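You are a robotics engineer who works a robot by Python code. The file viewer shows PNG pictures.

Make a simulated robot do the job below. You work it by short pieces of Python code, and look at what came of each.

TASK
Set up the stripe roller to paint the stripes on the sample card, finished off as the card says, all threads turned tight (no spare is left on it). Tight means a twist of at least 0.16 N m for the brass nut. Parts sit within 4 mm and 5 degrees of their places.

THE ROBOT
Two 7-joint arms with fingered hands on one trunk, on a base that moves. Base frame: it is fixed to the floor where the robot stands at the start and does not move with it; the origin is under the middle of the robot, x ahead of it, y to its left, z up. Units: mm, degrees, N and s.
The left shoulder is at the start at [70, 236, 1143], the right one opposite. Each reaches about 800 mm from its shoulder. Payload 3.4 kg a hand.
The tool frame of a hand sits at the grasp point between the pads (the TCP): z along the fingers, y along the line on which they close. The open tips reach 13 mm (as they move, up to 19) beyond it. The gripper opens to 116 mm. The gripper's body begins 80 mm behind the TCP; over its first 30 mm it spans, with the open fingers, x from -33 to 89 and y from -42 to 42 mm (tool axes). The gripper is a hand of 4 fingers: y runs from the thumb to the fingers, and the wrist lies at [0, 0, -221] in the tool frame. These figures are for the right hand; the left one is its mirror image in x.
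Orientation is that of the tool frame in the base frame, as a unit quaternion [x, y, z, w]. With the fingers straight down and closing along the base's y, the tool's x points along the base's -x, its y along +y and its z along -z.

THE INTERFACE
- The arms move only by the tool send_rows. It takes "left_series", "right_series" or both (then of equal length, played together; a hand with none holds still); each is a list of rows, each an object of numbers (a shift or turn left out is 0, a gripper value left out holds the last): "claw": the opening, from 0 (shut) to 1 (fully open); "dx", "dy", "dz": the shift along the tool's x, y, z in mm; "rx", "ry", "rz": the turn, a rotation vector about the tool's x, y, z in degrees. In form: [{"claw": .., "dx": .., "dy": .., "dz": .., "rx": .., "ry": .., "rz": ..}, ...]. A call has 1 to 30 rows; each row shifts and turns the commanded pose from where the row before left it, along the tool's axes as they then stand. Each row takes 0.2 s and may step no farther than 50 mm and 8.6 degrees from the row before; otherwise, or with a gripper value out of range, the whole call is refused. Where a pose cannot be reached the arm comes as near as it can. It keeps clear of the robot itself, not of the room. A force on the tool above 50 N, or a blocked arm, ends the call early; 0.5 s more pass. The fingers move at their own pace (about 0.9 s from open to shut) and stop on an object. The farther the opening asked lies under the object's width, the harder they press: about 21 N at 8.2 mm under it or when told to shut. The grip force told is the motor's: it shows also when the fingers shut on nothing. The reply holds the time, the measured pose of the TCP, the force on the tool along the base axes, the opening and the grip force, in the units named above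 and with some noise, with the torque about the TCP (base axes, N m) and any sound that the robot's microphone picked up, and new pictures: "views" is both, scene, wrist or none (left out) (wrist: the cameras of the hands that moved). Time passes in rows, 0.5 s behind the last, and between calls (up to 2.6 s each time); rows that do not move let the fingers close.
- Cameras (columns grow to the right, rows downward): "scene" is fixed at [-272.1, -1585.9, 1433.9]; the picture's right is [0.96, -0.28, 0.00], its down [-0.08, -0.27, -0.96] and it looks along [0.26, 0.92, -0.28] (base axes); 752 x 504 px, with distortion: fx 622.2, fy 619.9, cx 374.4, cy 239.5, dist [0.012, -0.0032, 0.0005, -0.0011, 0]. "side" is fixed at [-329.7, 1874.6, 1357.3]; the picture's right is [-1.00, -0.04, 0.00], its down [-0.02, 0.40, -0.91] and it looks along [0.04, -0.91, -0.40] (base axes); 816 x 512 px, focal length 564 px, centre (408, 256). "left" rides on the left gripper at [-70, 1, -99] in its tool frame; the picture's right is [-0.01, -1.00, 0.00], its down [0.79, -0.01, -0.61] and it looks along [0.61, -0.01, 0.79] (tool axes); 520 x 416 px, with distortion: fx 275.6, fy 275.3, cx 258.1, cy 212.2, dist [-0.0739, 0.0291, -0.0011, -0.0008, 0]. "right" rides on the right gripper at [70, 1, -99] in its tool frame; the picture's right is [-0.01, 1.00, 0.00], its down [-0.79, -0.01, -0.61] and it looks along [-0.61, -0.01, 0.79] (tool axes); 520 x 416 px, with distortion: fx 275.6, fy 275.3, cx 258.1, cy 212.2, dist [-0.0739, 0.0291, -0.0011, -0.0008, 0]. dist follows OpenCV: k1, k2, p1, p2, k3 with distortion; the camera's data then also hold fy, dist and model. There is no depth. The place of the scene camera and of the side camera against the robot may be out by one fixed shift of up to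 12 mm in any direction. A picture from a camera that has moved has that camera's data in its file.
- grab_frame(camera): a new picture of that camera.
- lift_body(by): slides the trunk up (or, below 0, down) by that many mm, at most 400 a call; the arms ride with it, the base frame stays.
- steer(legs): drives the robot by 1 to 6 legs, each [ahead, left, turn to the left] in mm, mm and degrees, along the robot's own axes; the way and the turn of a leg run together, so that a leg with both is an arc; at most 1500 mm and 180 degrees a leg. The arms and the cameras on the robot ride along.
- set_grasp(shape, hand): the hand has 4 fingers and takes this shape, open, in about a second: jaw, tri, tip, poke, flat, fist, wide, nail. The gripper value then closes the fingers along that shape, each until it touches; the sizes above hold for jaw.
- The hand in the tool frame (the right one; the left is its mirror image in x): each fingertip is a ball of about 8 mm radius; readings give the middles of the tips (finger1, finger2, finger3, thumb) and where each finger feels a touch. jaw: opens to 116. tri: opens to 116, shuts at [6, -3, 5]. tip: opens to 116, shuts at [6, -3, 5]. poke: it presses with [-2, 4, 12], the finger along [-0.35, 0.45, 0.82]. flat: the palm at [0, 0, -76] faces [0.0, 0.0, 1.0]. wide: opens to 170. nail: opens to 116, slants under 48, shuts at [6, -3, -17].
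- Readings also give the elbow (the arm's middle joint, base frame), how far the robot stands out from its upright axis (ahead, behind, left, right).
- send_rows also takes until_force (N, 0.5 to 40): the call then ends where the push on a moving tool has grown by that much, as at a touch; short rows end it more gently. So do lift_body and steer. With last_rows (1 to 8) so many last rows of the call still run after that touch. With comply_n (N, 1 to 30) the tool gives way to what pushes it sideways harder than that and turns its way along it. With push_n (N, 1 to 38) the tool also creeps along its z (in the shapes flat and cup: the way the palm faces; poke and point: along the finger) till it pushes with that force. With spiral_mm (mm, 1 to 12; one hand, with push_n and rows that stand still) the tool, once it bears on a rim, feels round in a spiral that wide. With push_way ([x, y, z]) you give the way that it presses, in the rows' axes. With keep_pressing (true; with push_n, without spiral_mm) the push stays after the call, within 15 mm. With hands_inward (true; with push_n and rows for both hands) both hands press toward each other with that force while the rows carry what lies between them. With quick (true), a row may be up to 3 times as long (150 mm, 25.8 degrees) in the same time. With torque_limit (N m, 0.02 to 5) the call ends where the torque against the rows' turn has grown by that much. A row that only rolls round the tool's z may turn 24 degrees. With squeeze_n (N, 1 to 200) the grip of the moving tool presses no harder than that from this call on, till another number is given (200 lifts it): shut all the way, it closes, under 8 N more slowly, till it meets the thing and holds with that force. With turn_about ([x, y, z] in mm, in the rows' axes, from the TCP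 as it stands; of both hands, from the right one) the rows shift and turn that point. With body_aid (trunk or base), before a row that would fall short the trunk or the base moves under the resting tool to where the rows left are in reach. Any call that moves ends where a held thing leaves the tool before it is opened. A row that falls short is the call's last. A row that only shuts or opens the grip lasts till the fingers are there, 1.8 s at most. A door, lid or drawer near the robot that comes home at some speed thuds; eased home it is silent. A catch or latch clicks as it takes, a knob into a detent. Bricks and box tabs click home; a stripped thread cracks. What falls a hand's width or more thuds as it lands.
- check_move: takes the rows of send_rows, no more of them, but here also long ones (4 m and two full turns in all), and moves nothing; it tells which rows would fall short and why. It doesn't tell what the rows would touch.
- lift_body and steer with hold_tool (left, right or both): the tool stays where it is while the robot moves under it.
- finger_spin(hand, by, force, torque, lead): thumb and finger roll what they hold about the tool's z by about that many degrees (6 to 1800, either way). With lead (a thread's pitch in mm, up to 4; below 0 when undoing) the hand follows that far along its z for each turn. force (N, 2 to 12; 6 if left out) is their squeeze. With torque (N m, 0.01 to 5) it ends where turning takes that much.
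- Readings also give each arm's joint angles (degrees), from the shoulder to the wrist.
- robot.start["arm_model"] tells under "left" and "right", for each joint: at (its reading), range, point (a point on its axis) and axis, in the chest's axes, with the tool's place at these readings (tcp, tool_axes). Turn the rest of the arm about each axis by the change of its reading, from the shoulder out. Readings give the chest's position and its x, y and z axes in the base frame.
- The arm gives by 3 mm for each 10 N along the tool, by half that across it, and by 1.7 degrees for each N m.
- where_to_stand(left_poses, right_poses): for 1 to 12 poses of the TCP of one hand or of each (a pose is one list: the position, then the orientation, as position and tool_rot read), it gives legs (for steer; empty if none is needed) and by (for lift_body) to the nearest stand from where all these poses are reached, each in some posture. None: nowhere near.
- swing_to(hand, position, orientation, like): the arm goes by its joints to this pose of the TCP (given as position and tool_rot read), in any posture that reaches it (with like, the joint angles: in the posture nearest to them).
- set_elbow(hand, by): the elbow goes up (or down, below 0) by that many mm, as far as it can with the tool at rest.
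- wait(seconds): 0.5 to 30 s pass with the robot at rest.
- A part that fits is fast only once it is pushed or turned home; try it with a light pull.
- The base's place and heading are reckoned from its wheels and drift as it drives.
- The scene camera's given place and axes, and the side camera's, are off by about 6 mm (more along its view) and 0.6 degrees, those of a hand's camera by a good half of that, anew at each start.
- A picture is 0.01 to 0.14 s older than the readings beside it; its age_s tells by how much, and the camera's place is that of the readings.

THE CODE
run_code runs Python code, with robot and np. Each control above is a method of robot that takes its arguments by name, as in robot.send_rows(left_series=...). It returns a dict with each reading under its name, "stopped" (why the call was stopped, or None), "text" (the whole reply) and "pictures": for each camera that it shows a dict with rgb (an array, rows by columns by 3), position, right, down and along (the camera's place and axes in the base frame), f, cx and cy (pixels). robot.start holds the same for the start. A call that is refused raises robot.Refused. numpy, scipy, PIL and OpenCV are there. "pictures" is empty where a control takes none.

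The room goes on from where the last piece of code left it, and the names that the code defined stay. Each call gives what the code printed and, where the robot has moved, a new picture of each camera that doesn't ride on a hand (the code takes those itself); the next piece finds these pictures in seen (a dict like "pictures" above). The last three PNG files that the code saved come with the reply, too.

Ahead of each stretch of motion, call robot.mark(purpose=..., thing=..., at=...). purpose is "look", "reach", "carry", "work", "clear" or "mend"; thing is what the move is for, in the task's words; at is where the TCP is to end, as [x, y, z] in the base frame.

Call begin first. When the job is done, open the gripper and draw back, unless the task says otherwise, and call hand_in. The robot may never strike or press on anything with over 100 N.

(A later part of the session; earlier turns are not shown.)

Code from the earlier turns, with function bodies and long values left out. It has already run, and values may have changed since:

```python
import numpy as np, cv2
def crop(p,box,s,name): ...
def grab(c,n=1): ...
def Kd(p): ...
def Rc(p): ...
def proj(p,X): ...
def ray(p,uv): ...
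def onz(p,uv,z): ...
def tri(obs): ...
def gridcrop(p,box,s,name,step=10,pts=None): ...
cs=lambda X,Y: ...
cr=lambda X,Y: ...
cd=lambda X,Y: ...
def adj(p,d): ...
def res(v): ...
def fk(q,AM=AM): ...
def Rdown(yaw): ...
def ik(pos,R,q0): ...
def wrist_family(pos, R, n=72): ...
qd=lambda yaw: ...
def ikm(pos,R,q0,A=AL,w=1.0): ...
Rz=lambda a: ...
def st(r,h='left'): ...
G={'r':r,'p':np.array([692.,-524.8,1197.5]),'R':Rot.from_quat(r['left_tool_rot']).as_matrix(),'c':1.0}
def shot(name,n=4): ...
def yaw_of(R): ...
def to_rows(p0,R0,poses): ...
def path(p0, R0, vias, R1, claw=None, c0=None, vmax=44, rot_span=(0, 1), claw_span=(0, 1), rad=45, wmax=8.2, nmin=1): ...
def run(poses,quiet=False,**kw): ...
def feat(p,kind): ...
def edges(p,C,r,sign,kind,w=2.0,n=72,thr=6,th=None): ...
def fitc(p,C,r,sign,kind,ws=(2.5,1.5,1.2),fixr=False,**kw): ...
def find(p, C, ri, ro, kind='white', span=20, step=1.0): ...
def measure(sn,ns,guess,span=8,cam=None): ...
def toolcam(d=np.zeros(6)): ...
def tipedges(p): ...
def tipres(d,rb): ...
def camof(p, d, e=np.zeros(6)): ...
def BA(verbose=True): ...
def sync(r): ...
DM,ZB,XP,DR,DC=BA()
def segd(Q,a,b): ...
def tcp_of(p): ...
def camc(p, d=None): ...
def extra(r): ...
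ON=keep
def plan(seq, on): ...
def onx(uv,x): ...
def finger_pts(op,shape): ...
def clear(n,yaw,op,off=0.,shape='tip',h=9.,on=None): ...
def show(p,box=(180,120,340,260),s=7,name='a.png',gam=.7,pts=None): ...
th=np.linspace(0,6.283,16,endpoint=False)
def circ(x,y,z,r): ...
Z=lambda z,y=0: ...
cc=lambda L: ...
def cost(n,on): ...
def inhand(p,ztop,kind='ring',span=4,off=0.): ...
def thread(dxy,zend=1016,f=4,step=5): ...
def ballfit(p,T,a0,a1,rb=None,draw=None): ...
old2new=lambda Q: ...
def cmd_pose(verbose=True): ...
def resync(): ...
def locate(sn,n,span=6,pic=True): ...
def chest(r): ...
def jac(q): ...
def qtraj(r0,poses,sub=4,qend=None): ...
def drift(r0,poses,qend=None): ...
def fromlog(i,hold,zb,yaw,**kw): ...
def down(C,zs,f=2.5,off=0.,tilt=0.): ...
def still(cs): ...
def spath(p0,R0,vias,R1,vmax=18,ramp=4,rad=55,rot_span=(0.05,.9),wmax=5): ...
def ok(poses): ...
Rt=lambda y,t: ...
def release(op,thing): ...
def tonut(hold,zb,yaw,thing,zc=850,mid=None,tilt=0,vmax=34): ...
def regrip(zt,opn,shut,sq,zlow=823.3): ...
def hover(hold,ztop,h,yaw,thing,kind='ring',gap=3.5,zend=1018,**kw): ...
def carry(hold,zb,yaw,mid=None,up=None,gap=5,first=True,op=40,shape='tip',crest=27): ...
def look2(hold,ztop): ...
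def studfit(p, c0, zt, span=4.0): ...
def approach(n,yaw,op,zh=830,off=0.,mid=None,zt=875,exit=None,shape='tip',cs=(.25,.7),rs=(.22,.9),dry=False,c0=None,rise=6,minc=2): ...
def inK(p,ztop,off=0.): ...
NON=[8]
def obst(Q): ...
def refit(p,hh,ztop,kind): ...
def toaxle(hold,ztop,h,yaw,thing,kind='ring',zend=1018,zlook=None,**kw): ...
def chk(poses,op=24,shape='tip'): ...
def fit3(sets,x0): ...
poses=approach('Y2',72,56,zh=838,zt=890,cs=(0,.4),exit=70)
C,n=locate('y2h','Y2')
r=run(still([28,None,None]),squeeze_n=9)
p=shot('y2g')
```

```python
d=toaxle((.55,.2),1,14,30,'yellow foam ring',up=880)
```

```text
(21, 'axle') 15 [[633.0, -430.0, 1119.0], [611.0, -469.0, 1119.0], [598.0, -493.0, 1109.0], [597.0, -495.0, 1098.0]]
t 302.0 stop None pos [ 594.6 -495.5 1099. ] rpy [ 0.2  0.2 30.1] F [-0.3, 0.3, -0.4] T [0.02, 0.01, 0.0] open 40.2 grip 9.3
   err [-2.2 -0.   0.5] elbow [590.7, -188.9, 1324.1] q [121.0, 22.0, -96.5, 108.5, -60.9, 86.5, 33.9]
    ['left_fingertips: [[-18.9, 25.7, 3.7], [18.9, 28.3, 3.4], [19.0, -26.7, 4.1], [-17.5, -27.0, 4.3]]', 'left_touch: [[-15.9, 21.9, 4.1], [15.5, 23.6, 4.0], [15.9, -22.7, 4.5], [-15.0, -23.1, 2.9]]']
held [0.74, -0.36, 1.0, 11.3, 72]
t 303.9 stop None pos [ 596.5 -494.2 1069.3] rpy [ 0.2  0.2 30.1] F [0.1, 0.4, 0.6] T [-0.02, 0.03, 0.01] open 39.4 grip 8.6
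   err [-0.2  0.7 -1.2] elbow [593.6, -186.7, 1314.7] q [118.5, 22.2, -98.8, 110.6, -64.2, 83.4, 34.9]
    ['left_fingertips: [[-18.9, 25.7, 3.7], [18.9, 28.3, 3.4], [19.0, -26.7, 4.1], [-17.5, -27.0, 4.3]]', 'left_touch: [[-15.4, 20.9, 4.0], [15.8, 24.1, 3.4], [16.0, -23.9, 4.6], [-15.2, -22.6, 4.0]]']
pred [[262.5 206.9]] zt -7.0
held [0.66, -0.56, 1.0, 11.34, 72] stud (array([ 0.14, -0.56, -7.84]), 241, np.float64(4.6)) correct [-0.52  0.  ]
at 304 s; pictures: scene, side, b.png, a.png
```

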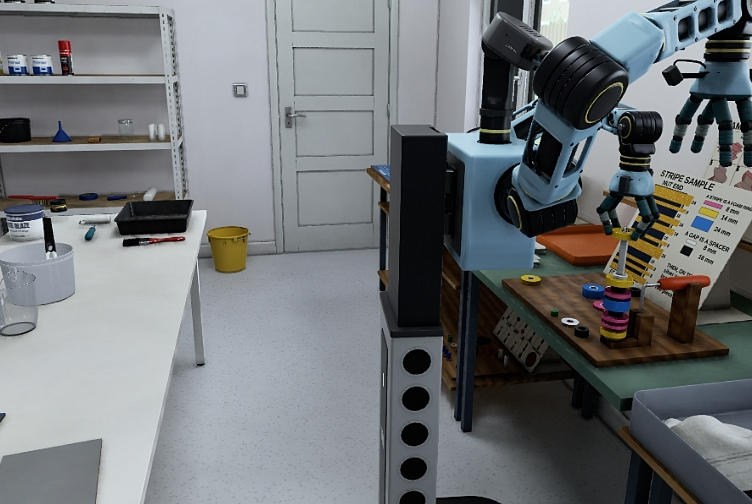

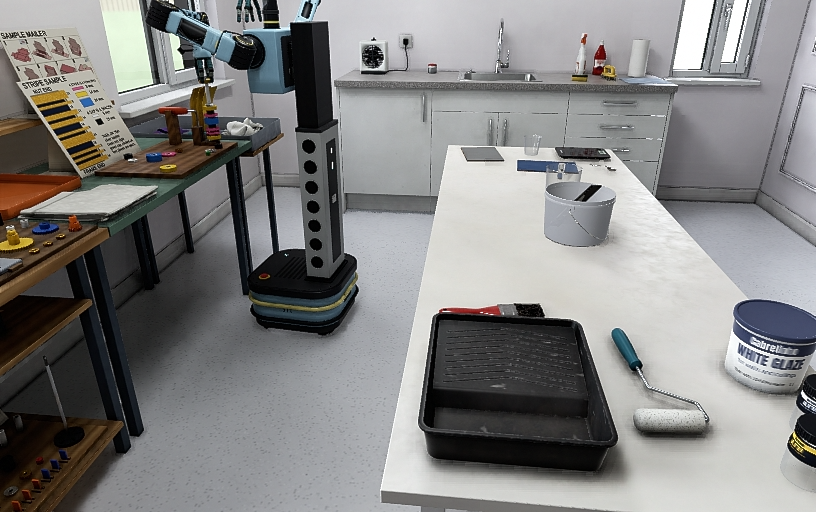

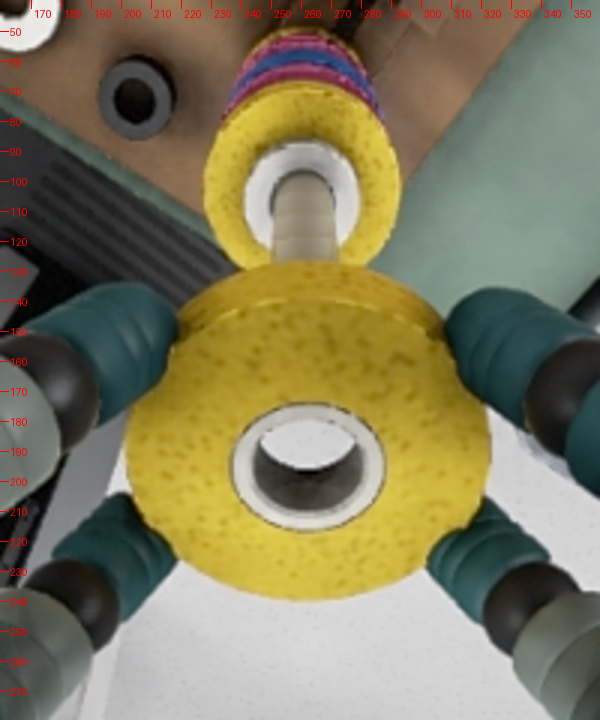

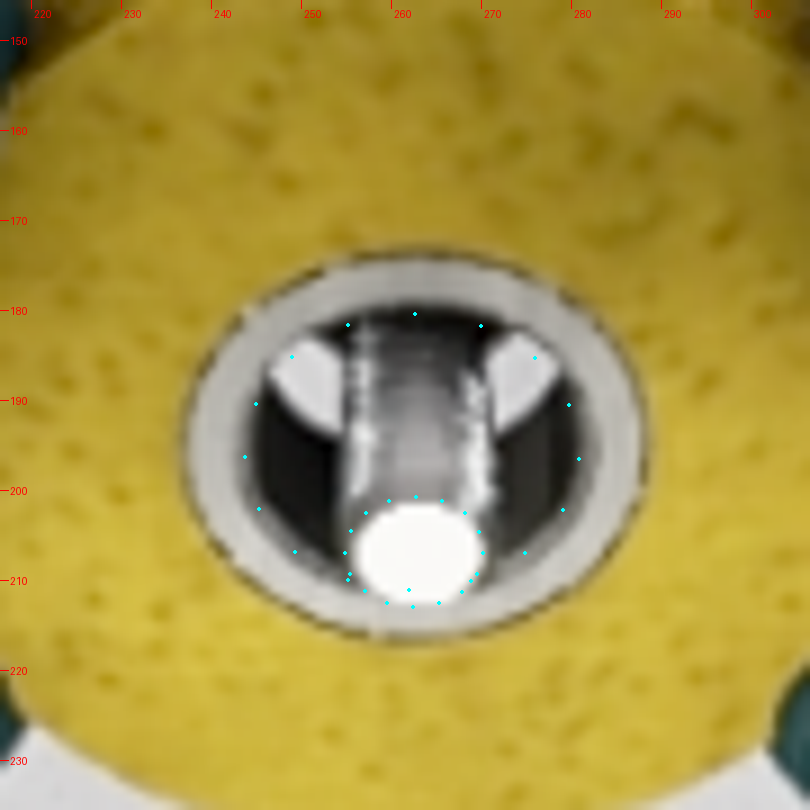

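```python
r=thread((-.4,0),zend=1020,f=4)
if r['stopped']:resync()
assert not r['stopped']
r=release(52,'yellow foam ring');NON[0]=13
assert not any(r.get('left_touch') or [])
poses=approach('K3',28,38,zh=842,zt=890,off=-19,cs=(.3,.7))
r=run(poses);extra(r)
C,n=locate('k3h','K3')
```

```text
t 306.7 stop None pos [ 597.6 -493.8 1020.9] rpy [ 0.2  0.2 30.1] F [-0.1, 0.3, 0.1] T [0.02, -0.01, 0.01] open 39.6 grip 9.1
   err [0.6 0.9 0.9] elbow [606.8, -193.7, 1292.6] q [114.2, 21.8, -103.1, 113.2, -70.3, 78.2, 36.8]
    ['left_fingertips: [[-18.9, 25.7, 3.7], [18.9, 28.3, 3.4], [19.0, -26.7, 4.1], [-17.5, -27.0, 4.3]]', 'left_touch: [[-15.3, 21.7, 4.0], [16.2, 23.3, 3.3], [16.5, -23.3, 3.8], [-14.5, -23.0, 3.9]]']
    ['left_fingertips: [[-19.0, 34.5, 4.0], [19.3, 34.6, 3.8], [18.5, -34.2, 3.7], [-19.6, -33.4, 5.4]]']
(11, 'axle') 12
t 311.7 stop None pos [ 828.9 -258.2  843.2] rpy [ 0.   0.  28.1] F [-1.3, 0.4, 0.1] T [0.0, 0.01, -0.01] open 37.9 grip 0.0
   err [-0.2 -1.4  1.2] elbow [595.5, -98.4, 1186.1] q [91.7, 42.8, -116.4, 75.3, -82.0, 65.9, -21.4]
    ['left_fingertips: [[-18.5, 28.2, 4.8], [19.0, 26.7, 4.6], [19.1, -27.3, 5.4], [-18.8, -26.8, 4.8]]']
K3 seen [ 846.9 -244.2  816.5] 9.03 72 9.03 72 shift [0.  2.7] in tool [-21.6   2.8  25.5]
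at 312 s; pictures: scene, side, b.png, a.png
```

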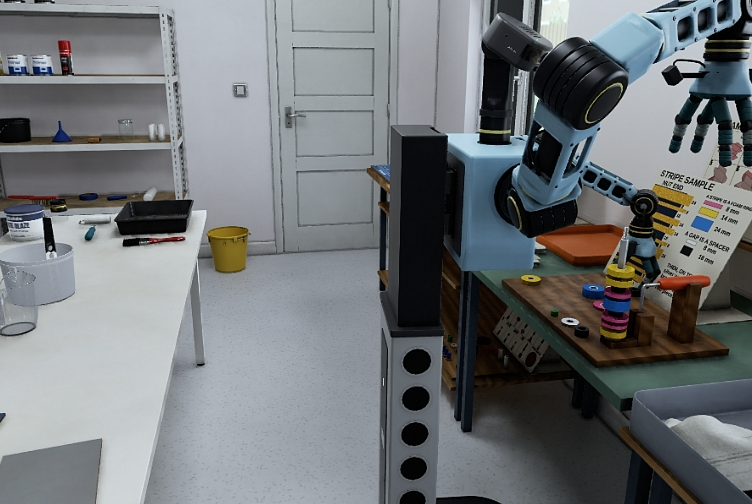

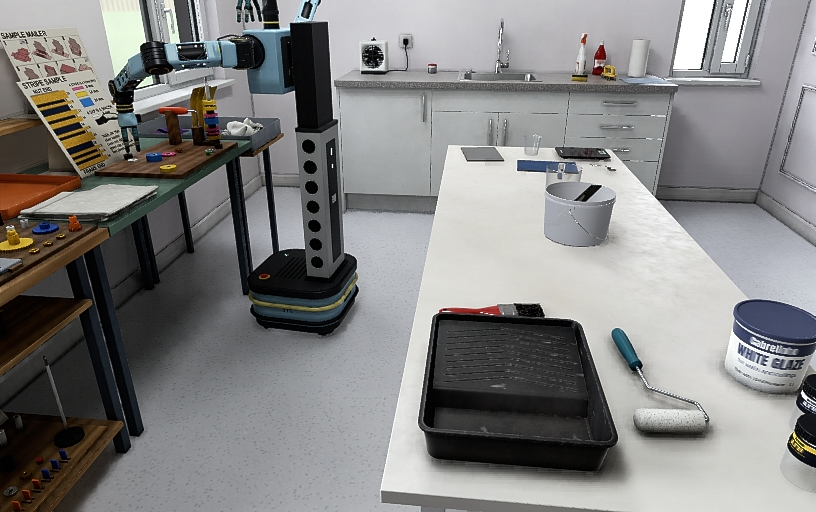

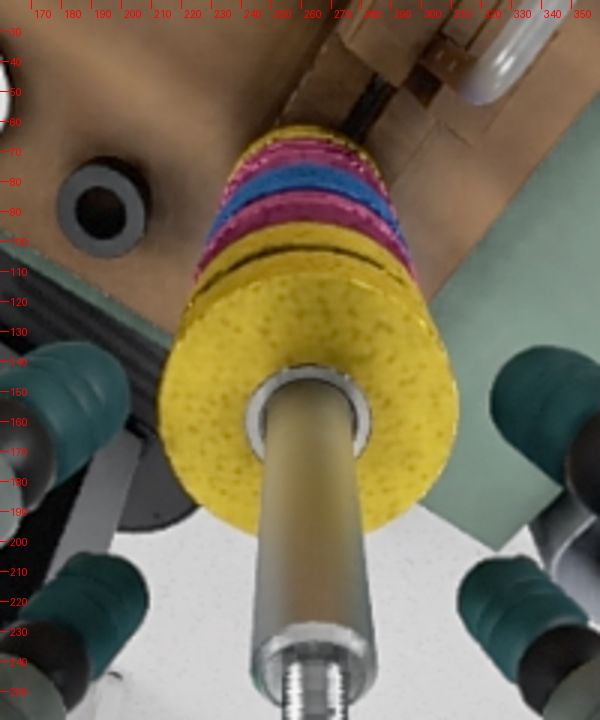

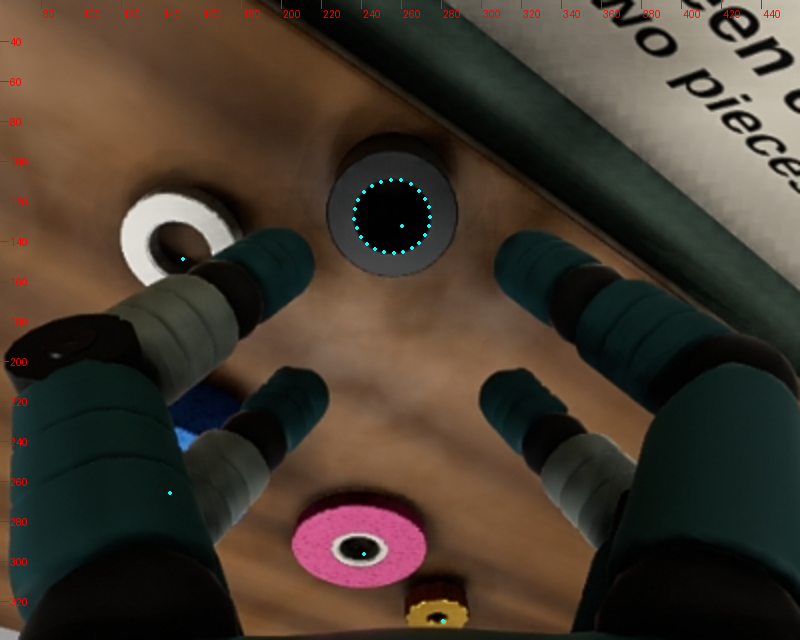

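```python
C[:2]+=[-.4,-1]
r=down(C,(838,835,833),f=2.5,off=-19)
C,n=locate('k3h','K3',pic=False)
r=down(C,(829,824,820,817,816.5),f=2.5,off=-19);extra(r)
assert not r['stopped']
p=shot('k3d');h=inK(p,-1.2,-19);print(h)
assert abs(h[0]+19)<1.5
r=run(still([19,None,None]),squeeze_n=8);extra(r)
p=shot('k3g');show(p,(160,60,360,260),4,'a.png',gam=.5)
for z_ in (-2,-1):print(inK(p,z_,-19))
ON.discard('K3')
```

```text
t 312.8 stop None pos [ 829.2 -254.8  835.2] rpy [-0.  -0.1 28. ] F [0.8, -0.3, -0.6] T [0.02, 0.04, -0.01] open 37.9 grip 0.0
   err [-0.5 -0.8  2.2] elbow [595.4, -96.4, 1181.4] q [90.7, 42.6, -116.4, 74.2, -82.1, 65.0, -22.2]
K3 seen [ 846.4 -244.5  815.5] 9.04 72 9.04 72 shift [-0.5  2.4] in tool [-19.2   0.5  17.5]
t 314.1 stop None pos [ 829.  -253.3  816.2] rpy [-0.  -0.1 28. ] F [0.2, 1.2, -0.6] T [0.01, -0.01, 0.03] open 37.9 grip 0.0
   err [-0.5 -0.1 -0.3] elbow [598.5, -105.1, 1176.2] q [89.1, 41.2, -118.2, 72.2, -81.3, 62.3, -22.9]
    ['left_fingertips: [[-18.5, 28.2, 4.8], [19.0, 26.7, 4.6], [19.1, -27.3, 5.4], [-18.8, -26.8, 4.8]]']
[-20.08, -0.57, -1.2, 9.02, 72]
t 315.5 stop None pos [ 829. -253.  816.] rpy [-0.  -0.1 28.1] F [-0.2, -0.4, -0.5] T [0.03, 0.05, 0.01] open 23.5 grip 7.9
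   err [-0.5  0.2 -0.5] elbow [597.2, -104.6, 1174.5] q [89.1, 41.2, -118.2, 72.2, -81.3, 62.3, -22.9]
    ['left_fingertips: [[-18.2, 21.7, 5.7], [19.0, 6.3, 1.1], [19.2, -8.2, 1.2], [-19.6, -21.0, 3.5]]', 'left_touch: [[-18.0, 17.1, 6.0], -, -, [-20.4, -14.8, 4.2]]']
[-20.28, 0.29, -2.0, 9.04, 72]
[-19.78, 0.27, -1.0, 9.13, 72]
at 316 s; pictures: scene, side, a.png
```

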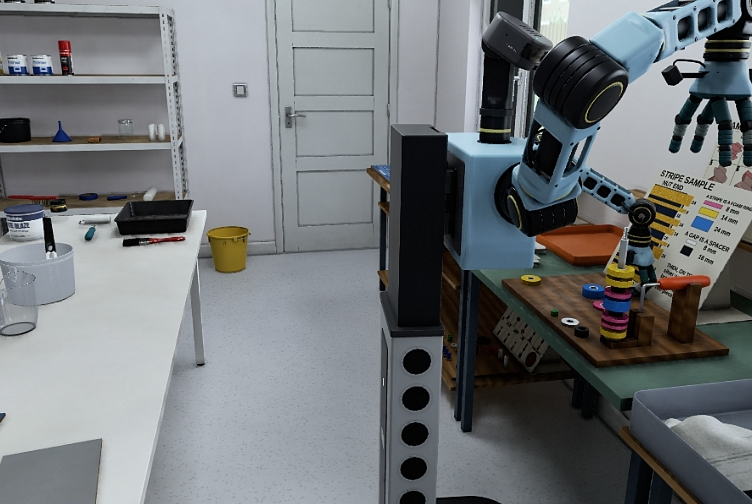

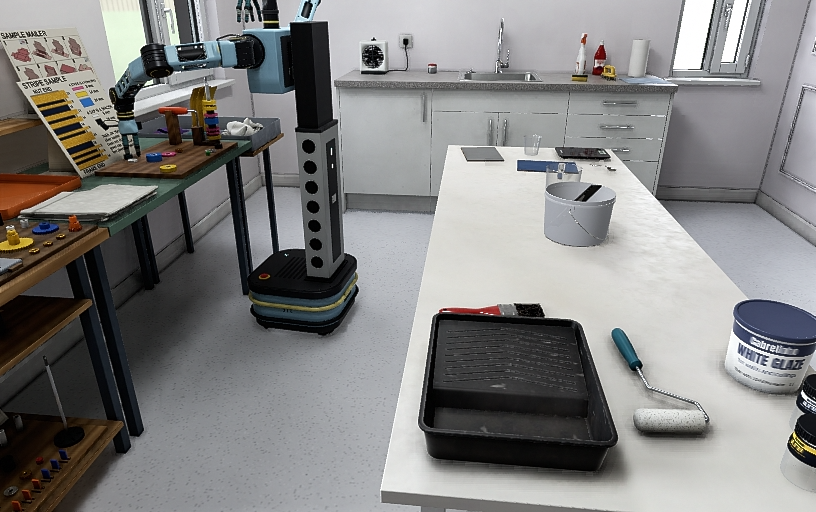

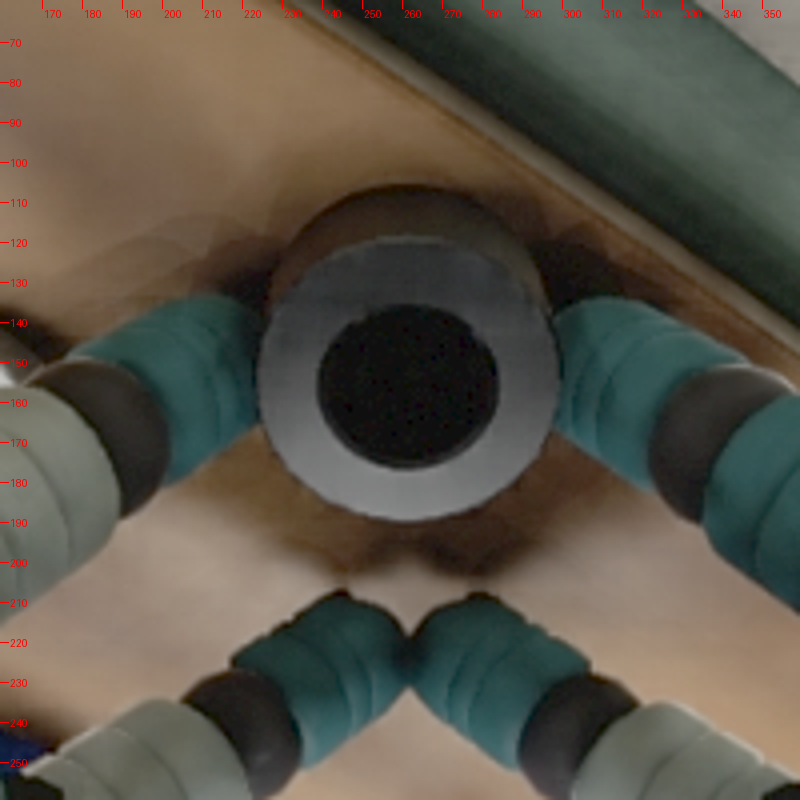

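```python
def toaxle(hold,ztop,h,yaw,thing,kind='ring',zend=1018,zlook=None,**kw):
    poses,T=carry(hold,ztop+h,yaw,gap=6,**kw)
    robot.mark(purpose='carry',thing=thing,at=[*map(float,T),zend])
    r=run(poses);extra(r)
    if r['stopped']:resync();return None
    p=shot('hov',2);show(p,(160,40,360,280),3,'b.png')
    assert sum(t is not None for t in r['left_touch'])>=2
    hh=refit(p,list(hold),ztop,kind) if kind=='K' else inhand(p,ztop,kind,off=hold[0])[0];print('held',hh)
    dxy=np.array(hold)-hh[:2]
    assert np.linalg.norm(dxy)<3.5
    zl=zlook or max(1054+ztop+h,1077.5+ztop-8)
    r=thread(dxy,zend=zl,f=3)
    if r['stopped']:resync()
    p,zt=look2(hh[:2],ztop);zt+=.7*(r['left_position'][2]-G['p'][2]);s=studfit(p,hh[:2],zt)
    hh=refit(p,hh,ztop,kind)
    d=s[0][:2]-hh[:2];print('held',hh,'stud',s,'correct',d.round(2));return d
d=toaxle((-20,.3),-1.5,18,30,'black spacer',kind='K',op=24)
```

```text
(24, 'axle') 14 [[632.0, -452.0, 1120.0], [600.0, -485.0, 1120.0], [581.0, -504.0, 1110.0], [579.0, -506.0, 1100.0]]
t 319.5 stop None pos [ 579.3 -507.6 1098.5] rpy [ 0.2 -0.1 29.9] F [0.2, 1.0, -0.6] T [-0.03, -0.01, 0.03] open 23.0 grip 7.8
   err [ 0.3 -1.7 -1.5] elbow [582.9, -201.2, 1337.6] q [123.9, 19.1, -98.0, 108.8, -58.5, 83.8, 35.5]
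    ['left_fingertips: [[-18.8, 22.5, 4.3], [19.0, 6.3, 1.1], [19.2, -8.2, 1.2], [-18.7, -20.9, 5.0]]', 'left_touch: [[-18.1, 16.2, 3.4], -, -, [-20.2, -14.5, 3.8]]']
held [-20.21, 0.01, -1.5, 9.25, 64]
t 321.3 stop None pos [ 577.2 -505.5 1069.9] rpy [ 0.2 -0.1 29.9] F [-0.1, 0.3, -0.1] T [-0.02, -0.02, 0.03] open 23.0 grip 8.4
   err [-1.5  0.2 -0.6] elbow [589.4, -201.7, 1327.0] q [121.8, 19.2, -100.3, 111.6, -61.6, 80.6, 37.1]
    ['left_fingertips: [[-18.8, 22.5, 4.3], [19.0, 6.3, 1.1], [19.2, -8.2, 1.2], [-18.7, -20.9, 5.0]]', 'left_touch: [[-18.2, 16.2, 4.1], -, -, [-19.6, -14.9, 4.0]]']
pred [[262.5 163.2]] zt -7.0
held [-20.07, 0.04, -1.5, 9.23, 68] stud (array([-19.61,  -0.19,  -7.42]), 32, np.float64(16.0)) correct [ 0.46 -0.23]
at 321 s; pictures: scene, side, b.png, a.png
```

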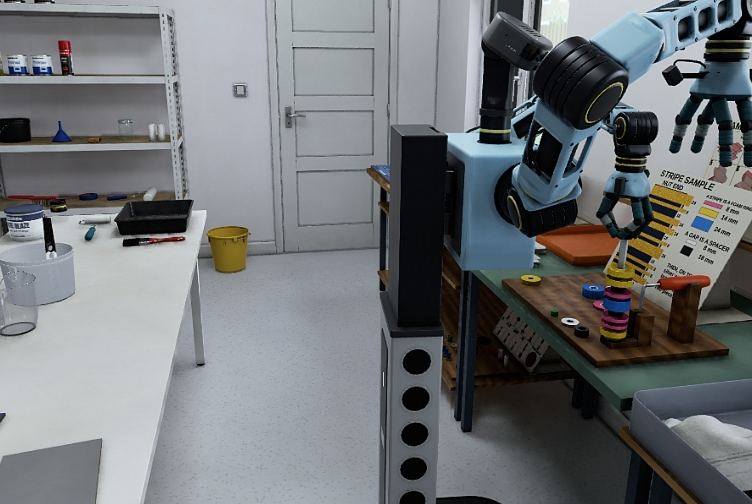

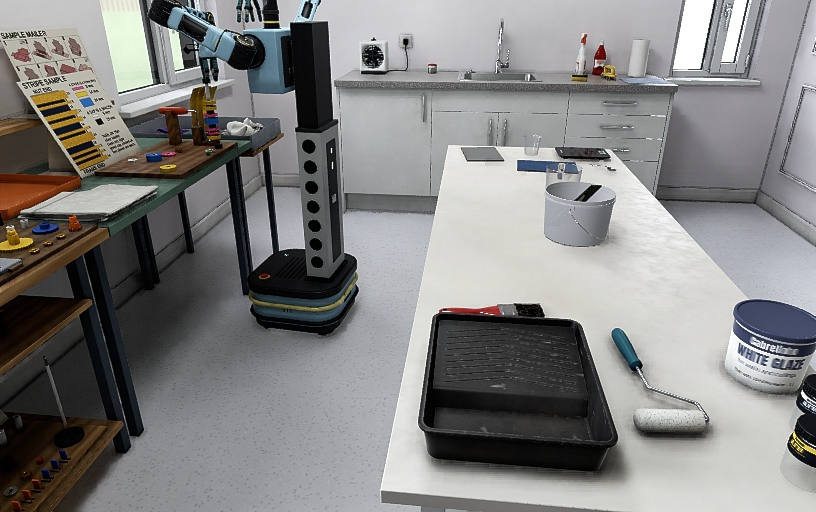

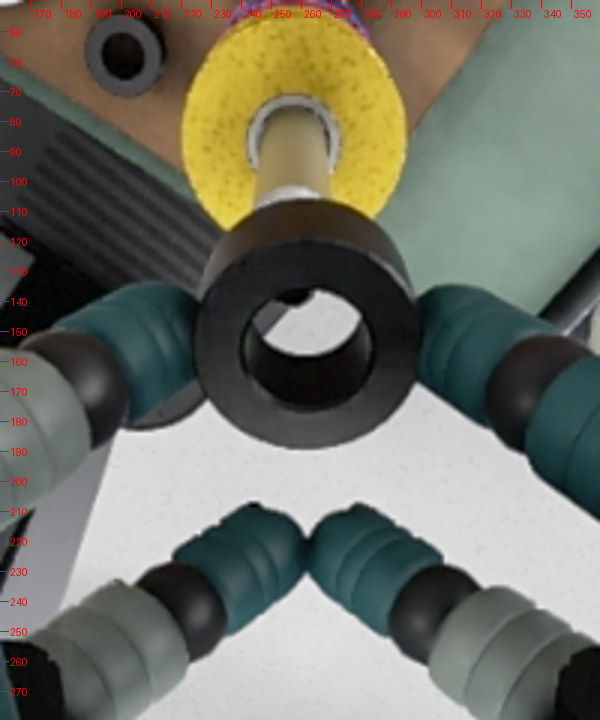

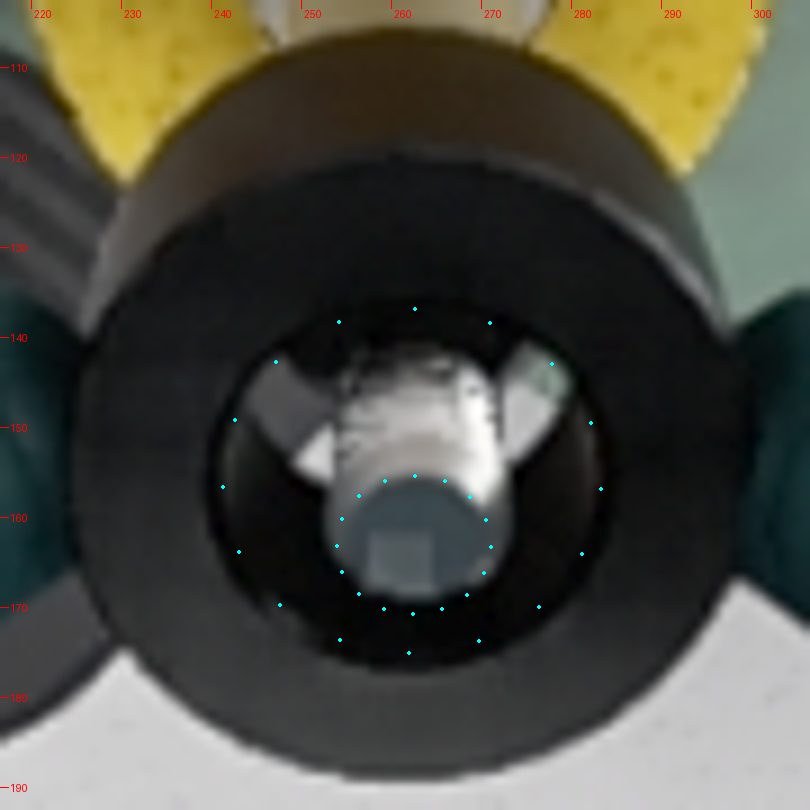

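```python
r=thread((-.3,-.2),zend=1020,f=4)
if r['stopped']:resync()
assert not r['stopped']
r=release(46,'black spacer');NON[0]=14
assert not any(r.get('left_touch') or [])
poses=approach('P3',60,55,zh=831,zt=880,cs=(0,.4),rise=10,rs=(.3,.9))
r=run(poses);extra(r)
C,n=locate('p3h','P3')
```

```text
t 324.2 stop None pos [ 579.2 -505.7 1021. ] rpy [ 0.2 -0.1 29.9] F [-0.8, 0.1, -0.4] T [-0.02, -0.02, 0.04] open 23.0 grip 7.7
   err [0.1 0.  1. ] elbow [596.5, -208.6, 1313.7] q [118.7, 18.0, -105.7, 114.1, -66.9, 74.3, 39.0]
    ['left_fingertips: [[-18.8, 22.5, 4.3], [19.0, 6.3, 1.1], [19.2, -8.2, 1.2], [-18.7, -20.9, 5.0]]', 'left_touch: [[-17.0, 16.1, 3.9], -, -, [-20.1, -15.2, 4.4]]']
    ['left_fingertips: [[-19.2, 31.8, 5.1], [19.1, 31.4, 5.5], [19.1, -31.7, 4.4], [-19.5, -31.0, 5.5]]']
(4, 'pile') 11
t 329.4 stop None pos [ 713.8 -303.9  831.3] rpy [ 0.1  0.2 59.8] F [-0.4, -1.0, -0.4] T [-0.03, 0.01, 0.03] open 54.6 grip 0.1
   err [ 1.2 -0.9  0.3] elbow [583.7, -76.4, 1203.9] q [98.9, 48.2, -126.0, 106.0, -92.2, 60.1, 36.3]
    ['left_fingertips: [[-19.8, 34.5, 4.1], [18.9, 35.0, 4.0], [18.3, -34.9, 4.4], [-18.9, -34.2, 6.0]]']
P3 seen [ 712.6 -299.8  807.9] 8.42 70 11.34 72 shift [-0.9  2.1] in tool [-2.7  1.5 23.1]
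at 329 s; pictures: scene, side, b.png, a.png
```

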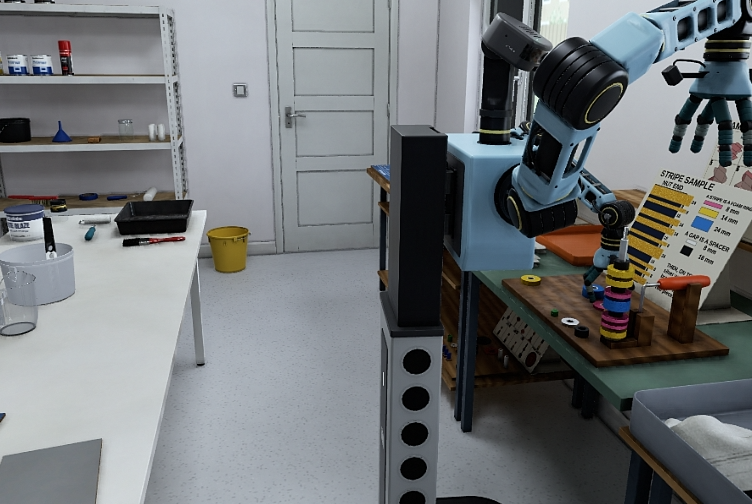

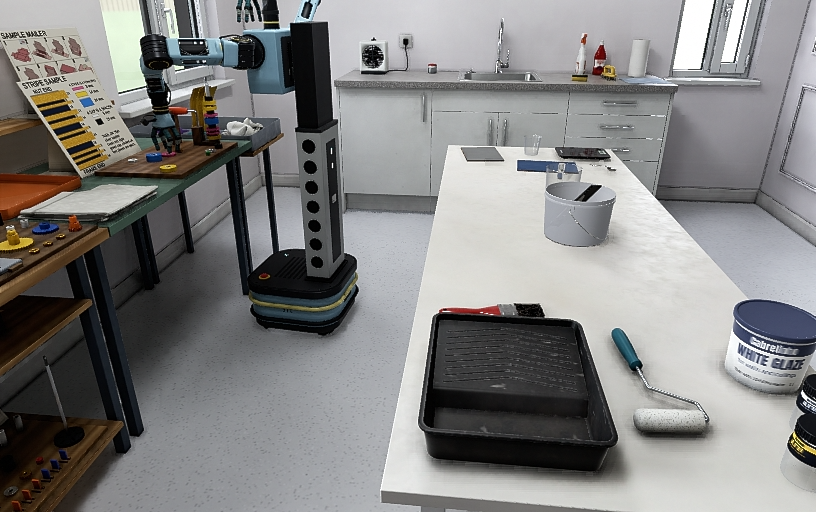

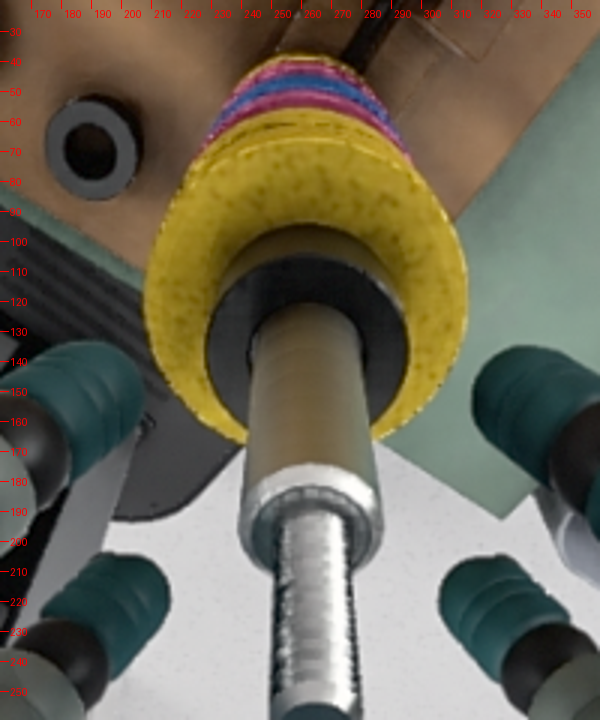

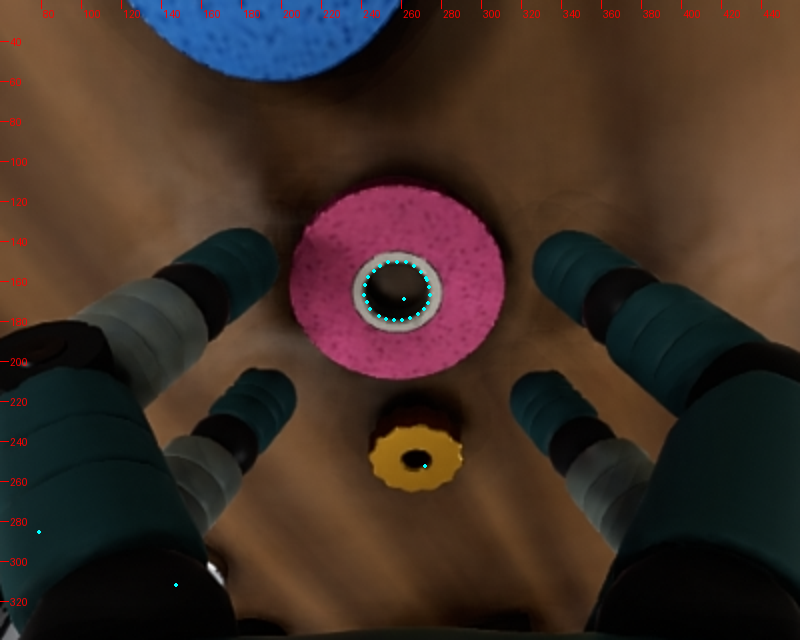

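```python
Cn,_=locate('nuth','nut',pic=False)
off=C[:2]-XP['P3'][:2];print(off,Cn[:2]-off)
C[1]-=.7
r=down(C,(825,820,816.5,814,812.5,811,809.5,808),f=2.5);extra(r)
assert G['p'][2]<815.5
p=shot('p3d');print(inhand(p,5.7,'ring'))
r=run(still([None]*2+[28]*4),squeeze_n=4,push_n=3);extra(r);resync()
p=shot('p3g');show(p,(160,80,360,320),3,'a.png')
for z_ in (5,6):print(inhand(p,z_,'ring'))
Cn,_=locate('nuth','nut',pic=False)
```

```text
nut seen [ 690.6 -350.6  813.4] 4.89 60 4.89 60 shift [-1.7  2.3] in tool [52.2 -4.8 17.6]
[-0.93167472  2.11203805] [ 691.56426001 -352.66993845]
t 331.5 stop stopped in row 8 (left hand): the force on the tool changed by as much as was asked; the commanded pose now lies on the row's line, as far along as the tool got pos [ 712.1 -301.6  813.7] rpy [ 0.1  0.2 59.8] F [0.2, -0.9, -0.4] T [-0.03, 0.0, 0.01] open 54.6 grip 0.0
   err [-0.4 -1.2  5.7] elbow [580.3, -75.2, 1193.6] q [94.4, 48.6, -124.0, 104.4, -95.0, 59.4, 36.3]
cmd [ 712.26 -300.49  812.36] [-1.000e-02 -7.000e-02  5.993e+01] rms 0.12 was [ 712.5 -300.4  808. ]
    ['left_fingertips: [[-19.8, 34.5, 4.1], [18.9, 35.0, 4.0], [18.3, -34.9, 4.4], [-18.9, -34.2, 6.0]]']
[[0.22, -0.39, 5.7, 11.3, 72]]
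t 332.9 stop None pos [ 712.1 -301.3  813.8] rpy [ 0.1  0.2 59.8] F [0.6, 0.3, 2.0] T [-0.02, 0.0, -0.01] open 41.6 grip 4.0
   err [-0.2 -0.8  1.4] elbow [580.3, -75.2, 1193.6] q [94.4, 48.6, -124.0, 104.3, -94.9, 59.5, 36.0]
    ['left_fingertips: [[-19.4, 28.9, 5.6], [18.8, 27.9, 5.0], [18.2, -27.9, 5.1], [-19.3, -29.2, 4.3]]', 'left_touch: [[-16.7, 25.1, 8.0], [15.9, 24.0, 6.7], [15.3, -25.2, 8.8], [-15.6, -23.8, 5.4]]']
cmd [ 711.97 -300.68  813.28] [ 7.000e-02 -1.000e-02  5.994e+01] rms 0.18 was [ 712.3 -300.5  812.4]
[[-1.44, -0.14, 5.0, 11.22, 72]]
[[-0.8, -0.16, 6.0, 11.33, 72]]
nut seen [ 690.9 -350.9  813.2] 4.28 64 4.28 64 shift [-1.5  1.9] in tool [54.1 -6.9  0.1]
at 333 s; pictures: scene, side, a.png
```

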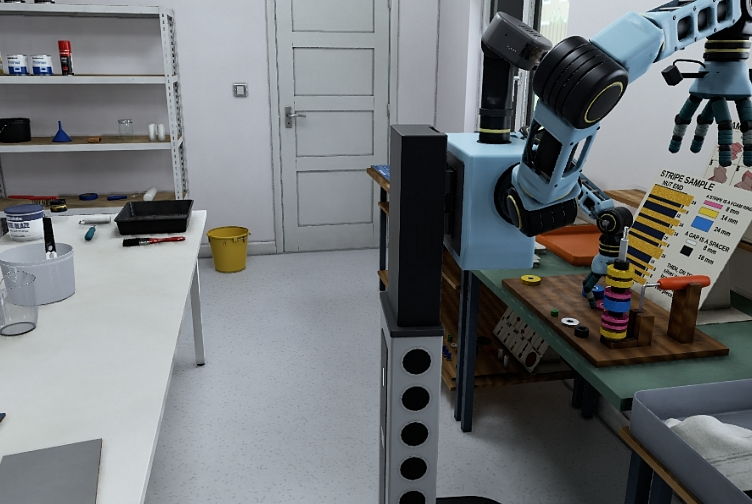

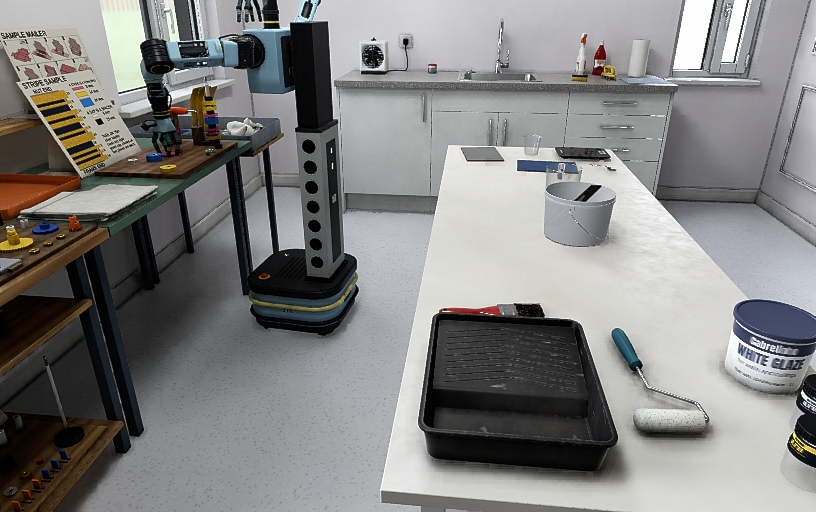

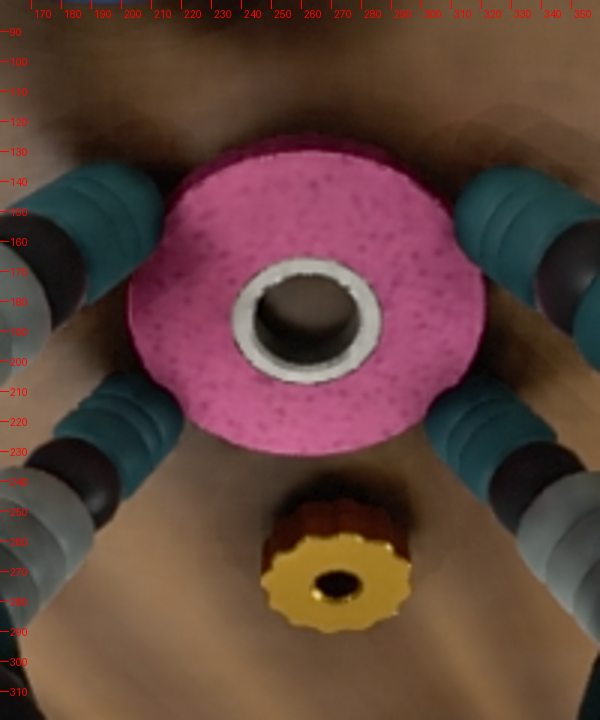

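```python
NUT=np.array([690.8,-351.2])
poses,T,zt=tonut((-.8,-.15),13.9,55,'pink foam ring',zc=837,vmax=18)
print([q.round().tolist() for q,_,_ in poses],zt)
r=run(poses);extra(r)
assert not r['stopped'] and all(r['left_touch'])
p=shot('p3n');show(p,(160,80,360,260),4,'b.png',pts=proj(camc(p),np.c_[NUT[0]+4.9*np.cos(th),NUT[1]+4.9*np.sin(th),813.7+0*th]))
h=inhand(p,6.3,'ring');print(h)
assert abs(h[0][3]-11.27)<.2
r=regrip(828.0,49,28,9,823.2)
p=shot('p3r');show(p,(160,80,360,260),4,'a.png')
for z_ in (0,1,2,3):print(z_,inhand(p,z_,'ring'))
ON.discard('P3')
print([(y,*clear('W3',y,38,off=-19)[0],*clear('W3',y,38,off=-19)[1]) for y in range(-40,101,10)])
```

```text
[[712.0, -301.0, 817.0], [712.0, -301.0, 824.0], [712.0, -302.0, 830.0], [707.0, -313.0, 836.0], [701.0, -327.0, 837.0], [695.0, -341.0, 837.0], [691.0, -350.0, 835.0], [690.0, -352.0, 833.0]] 827.6
t 334.9 stop None pos [ 690.7 -351.7  832.6] rpy [ 0.1  0.2 54.9] F [0.5, 0.6, -0.2] T [0.0, -0.02, 0.0] open 41.6 grip 4.1
   err [0.5 0.1 0. ] elbow [592.9, -99.4, 1197.0] q [95.0, 42.7, -121.0, 108.0, -95.1, 62.5, 40.4]
    ['left_fingertips: [[-18.6, 28.2, 5.4], [18.8, 27.9, 5.0], [18.2, -27.9, 5.1], [-19.3, -29.2, 4.3]]', 'left_touch: [[-16.1, 23.0, 5.9], [16.4, 22.6, 5.7], [16.0, -23.1, 6.0], [-16.3, -23.1, 5.1]]']
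[[-0.64, -0.27, 6.3, 11.31, 72]]
t 336.5 stop stopped in row 4 (left hand): the force on the tool changed by as much as was asked; the commanded pose now lies on the row's line, as far along as the tool got pos [ 691.4 -350.9  827.1] rpy [ 0.2  0.3 55.2] F [-0.3, -0.2, 0.1] T [0.03, 0.01, -0.04] open 41.6 grip 3.9
cmd [ 690.64 -351.32  826.9 ] [-6.0e-02 -4.0e-02  5.5e+01] rms 0.22 was [ 690.2 -351.8  826.5]
t 339.0 stop None pos [ 690.3 -352.7  822.6] rpy [ 0.2  0.3 55.2] F [-0.9, 0.1, 0.4] T [0.0, 0.01, -0.01] open 40.0 grip 8.9
   err [-0.3 -1.4 -0.6] elbow [597.1, -100.8, 1191.1] q [93.7, 42.1, -121.3, 107.1, -96.0, 61.5, 40.7]
    ['left_fingertips: [[-19.2, 27.5, 4.4], [18.5, 26.4, 4.5], [19.0, -26.8, 3.4], [-19.1, -25.5, 4.3]]', 'left_touch: [[-16.6, 22.0, 3.4], [16.8, 22.4, 4.6], [16.7, -22.2, 3.5], [-16.4, -22.2, 3.9]]']
0 [[-0.86, -0.84, 0.0, 11.25, 72]]
1 [[-0.18, -0.87, 1.0, 11.36, 72]]
2 [[0.5, -0.9, 2.0, 11.47, 72]]
3 [[1.18, -0.93, 3.0, 11.58, 72]]
[(-40, -4.5, 'B2', 67.6, 'card'), (-30, -7.5, 'B2', 71.3, 'card'), (-20, -7.9, 'B2', 68.4, 'card'), (-10, -4.4, 'B2', 66.8, 'card'), (0, 0.5, 'B2', 66.7, 'card'), (10, 2.5, 'B2', 68.1, 'card'), (20, 2.6, 'B2', 71.0, 'card'), (30, 0.5, 'B2', 68.1, 'card'), (40, -4.3, 'B2', 64.8, 'card'), (50, -7.8, 'B2', 61.2, 'card'), (60, -7.6, 'B2', 57.0, 'card'), (70, -4.7, 'B2', 54.0, 'card'), (80, 1.1, 'B2', 52.5, 'card'), (90, 7.0, 'B2', 49.8, 'card'), (100, 6.1, 'B2', 45.2, 'card')]
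at 339 s; pictures: scene, side, b.png, a.png
```

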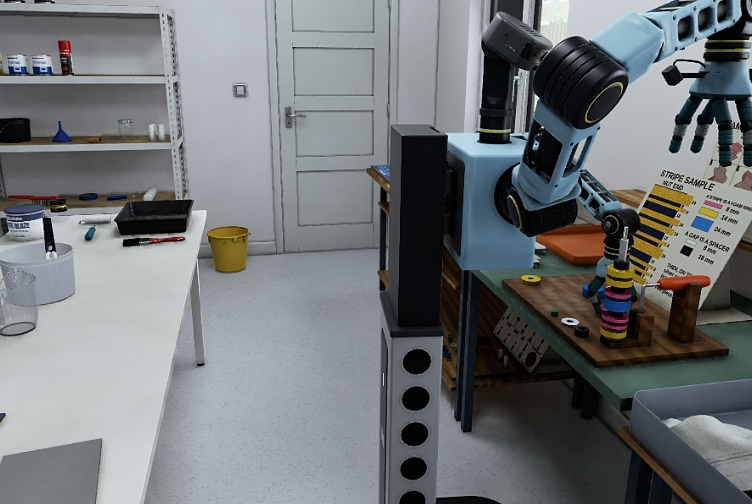

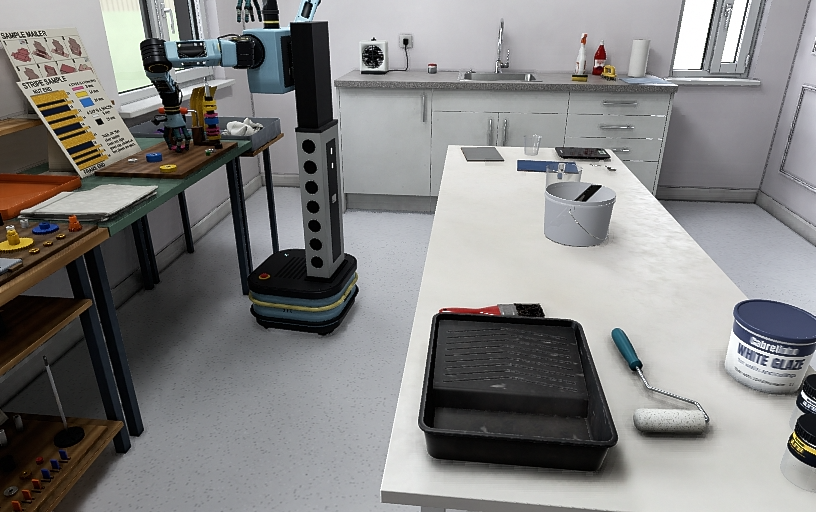

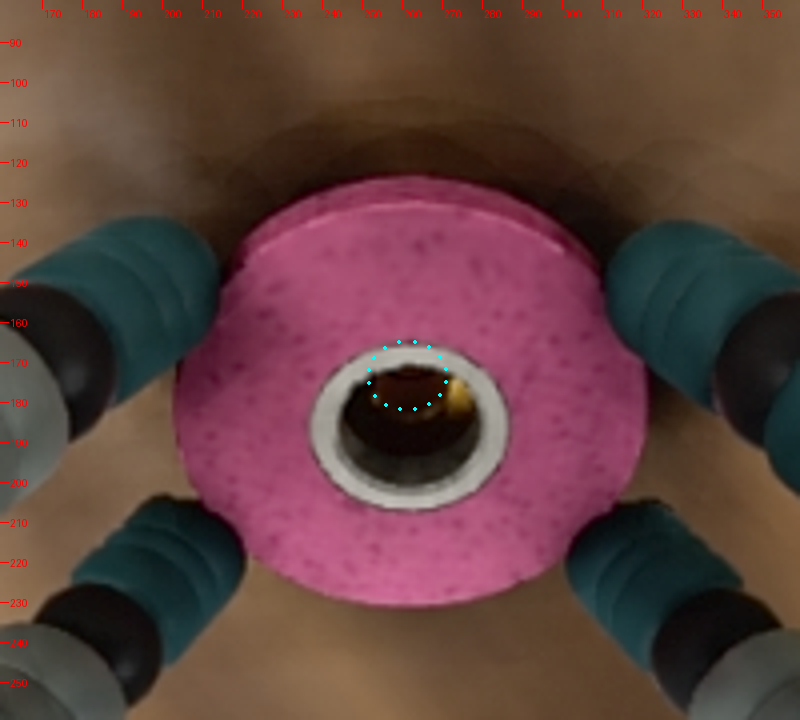

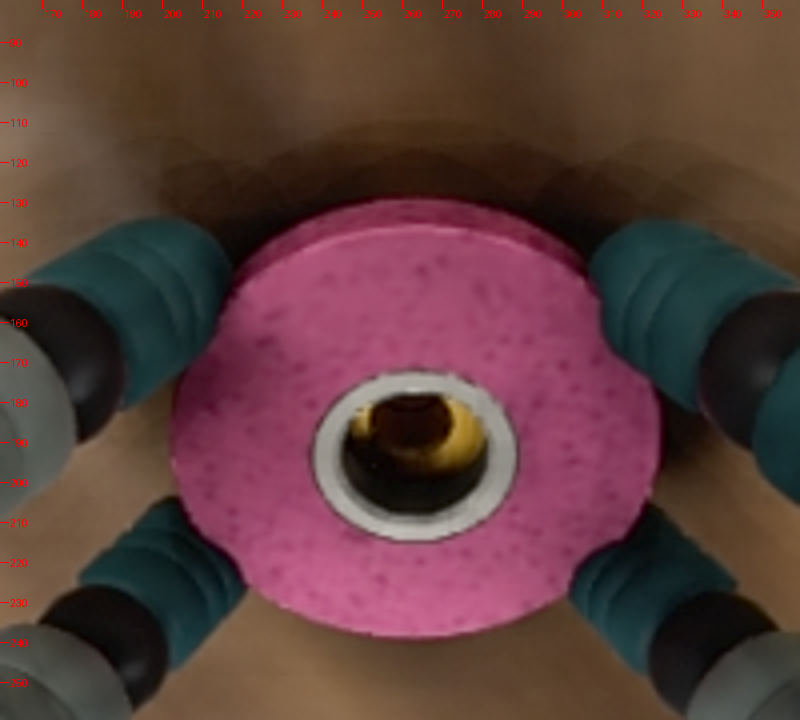

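```python
d=toaxle((-.5,-.85),.5,8,45,'pink foam ring')
```

```text
(19, 'axle') 12 [[634.0, -437.0, 1113.0], [610.0, -472.0, 1112.0], [597.0, -493.0, 1102.0], [595.0, -495.0, 1092.0]]
t 341.9 stop None pos [ 592.8 -495.1 1092.1] rpy [ 0.3 -0.1 45.1] F [0.1, -0.3, 0.2] T [-0.01, -0.01, 0.0] open 40.2 grip 9.1
   err [-2.4  0.3  0.1] elbow [591.4, -191.5, 1320.6] q [120.1, 21.9, -96.5, 109.2, -61.9, 86.1, 49.8]
    ['left_fingertips: [[-19.2, 27.5, 4.4], [18.5, 26.4, 4.5], [19.0, -26.8, 3.4], [-19.1, -25.5, 4.3]]', 'left_touch: [[-15.9, 22.6, 4.7], [15.1, 23.1, 4.5], [16.8, -23.6, 4.0], [-16.3, -21.7, 3.4]]']
held [-0.59, -0.87, 0.5, 11.31, 72]
t 344.1 stop None pos [ 594.6 -495.  1069.7] rpy [ 0.2 -0.1 45.1] F [0.0, -1.2, 0.2] T [0.0, 0.0, 0.01] open 40.2 grip 9.0
   err [-0.6  0.4 -0.3] elbow [594.9, -188.4, 1316.5] q [119.2, 21.8, -99.3, 110.7, -63.8, 82.9, 50.1]
    ['left_fingertips: [[-19.2, 27.5, 4.4], [18.5, 26.4, 4.5], [19.0, -26.8, 3.4], [-19.1, -25.5, 4.3]]', 'left_touch: [[-16.1, 21.8, 4.5], [15.6, 21.8, 4.2], [16.6, -22.7, 3.7], [-16.7, -21.8, 4.2]]']
pred [[263.8 205.1]] zt -7.5
held [-0.59, -0.88, 0.5, 11.33, 72] stud (array([-1.29, -0.67, -7.71]), 211, np.float64(6.3)) correct [-0.7   0.21]
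at 344 s; pictures: scene, side, b.png, a.png
```

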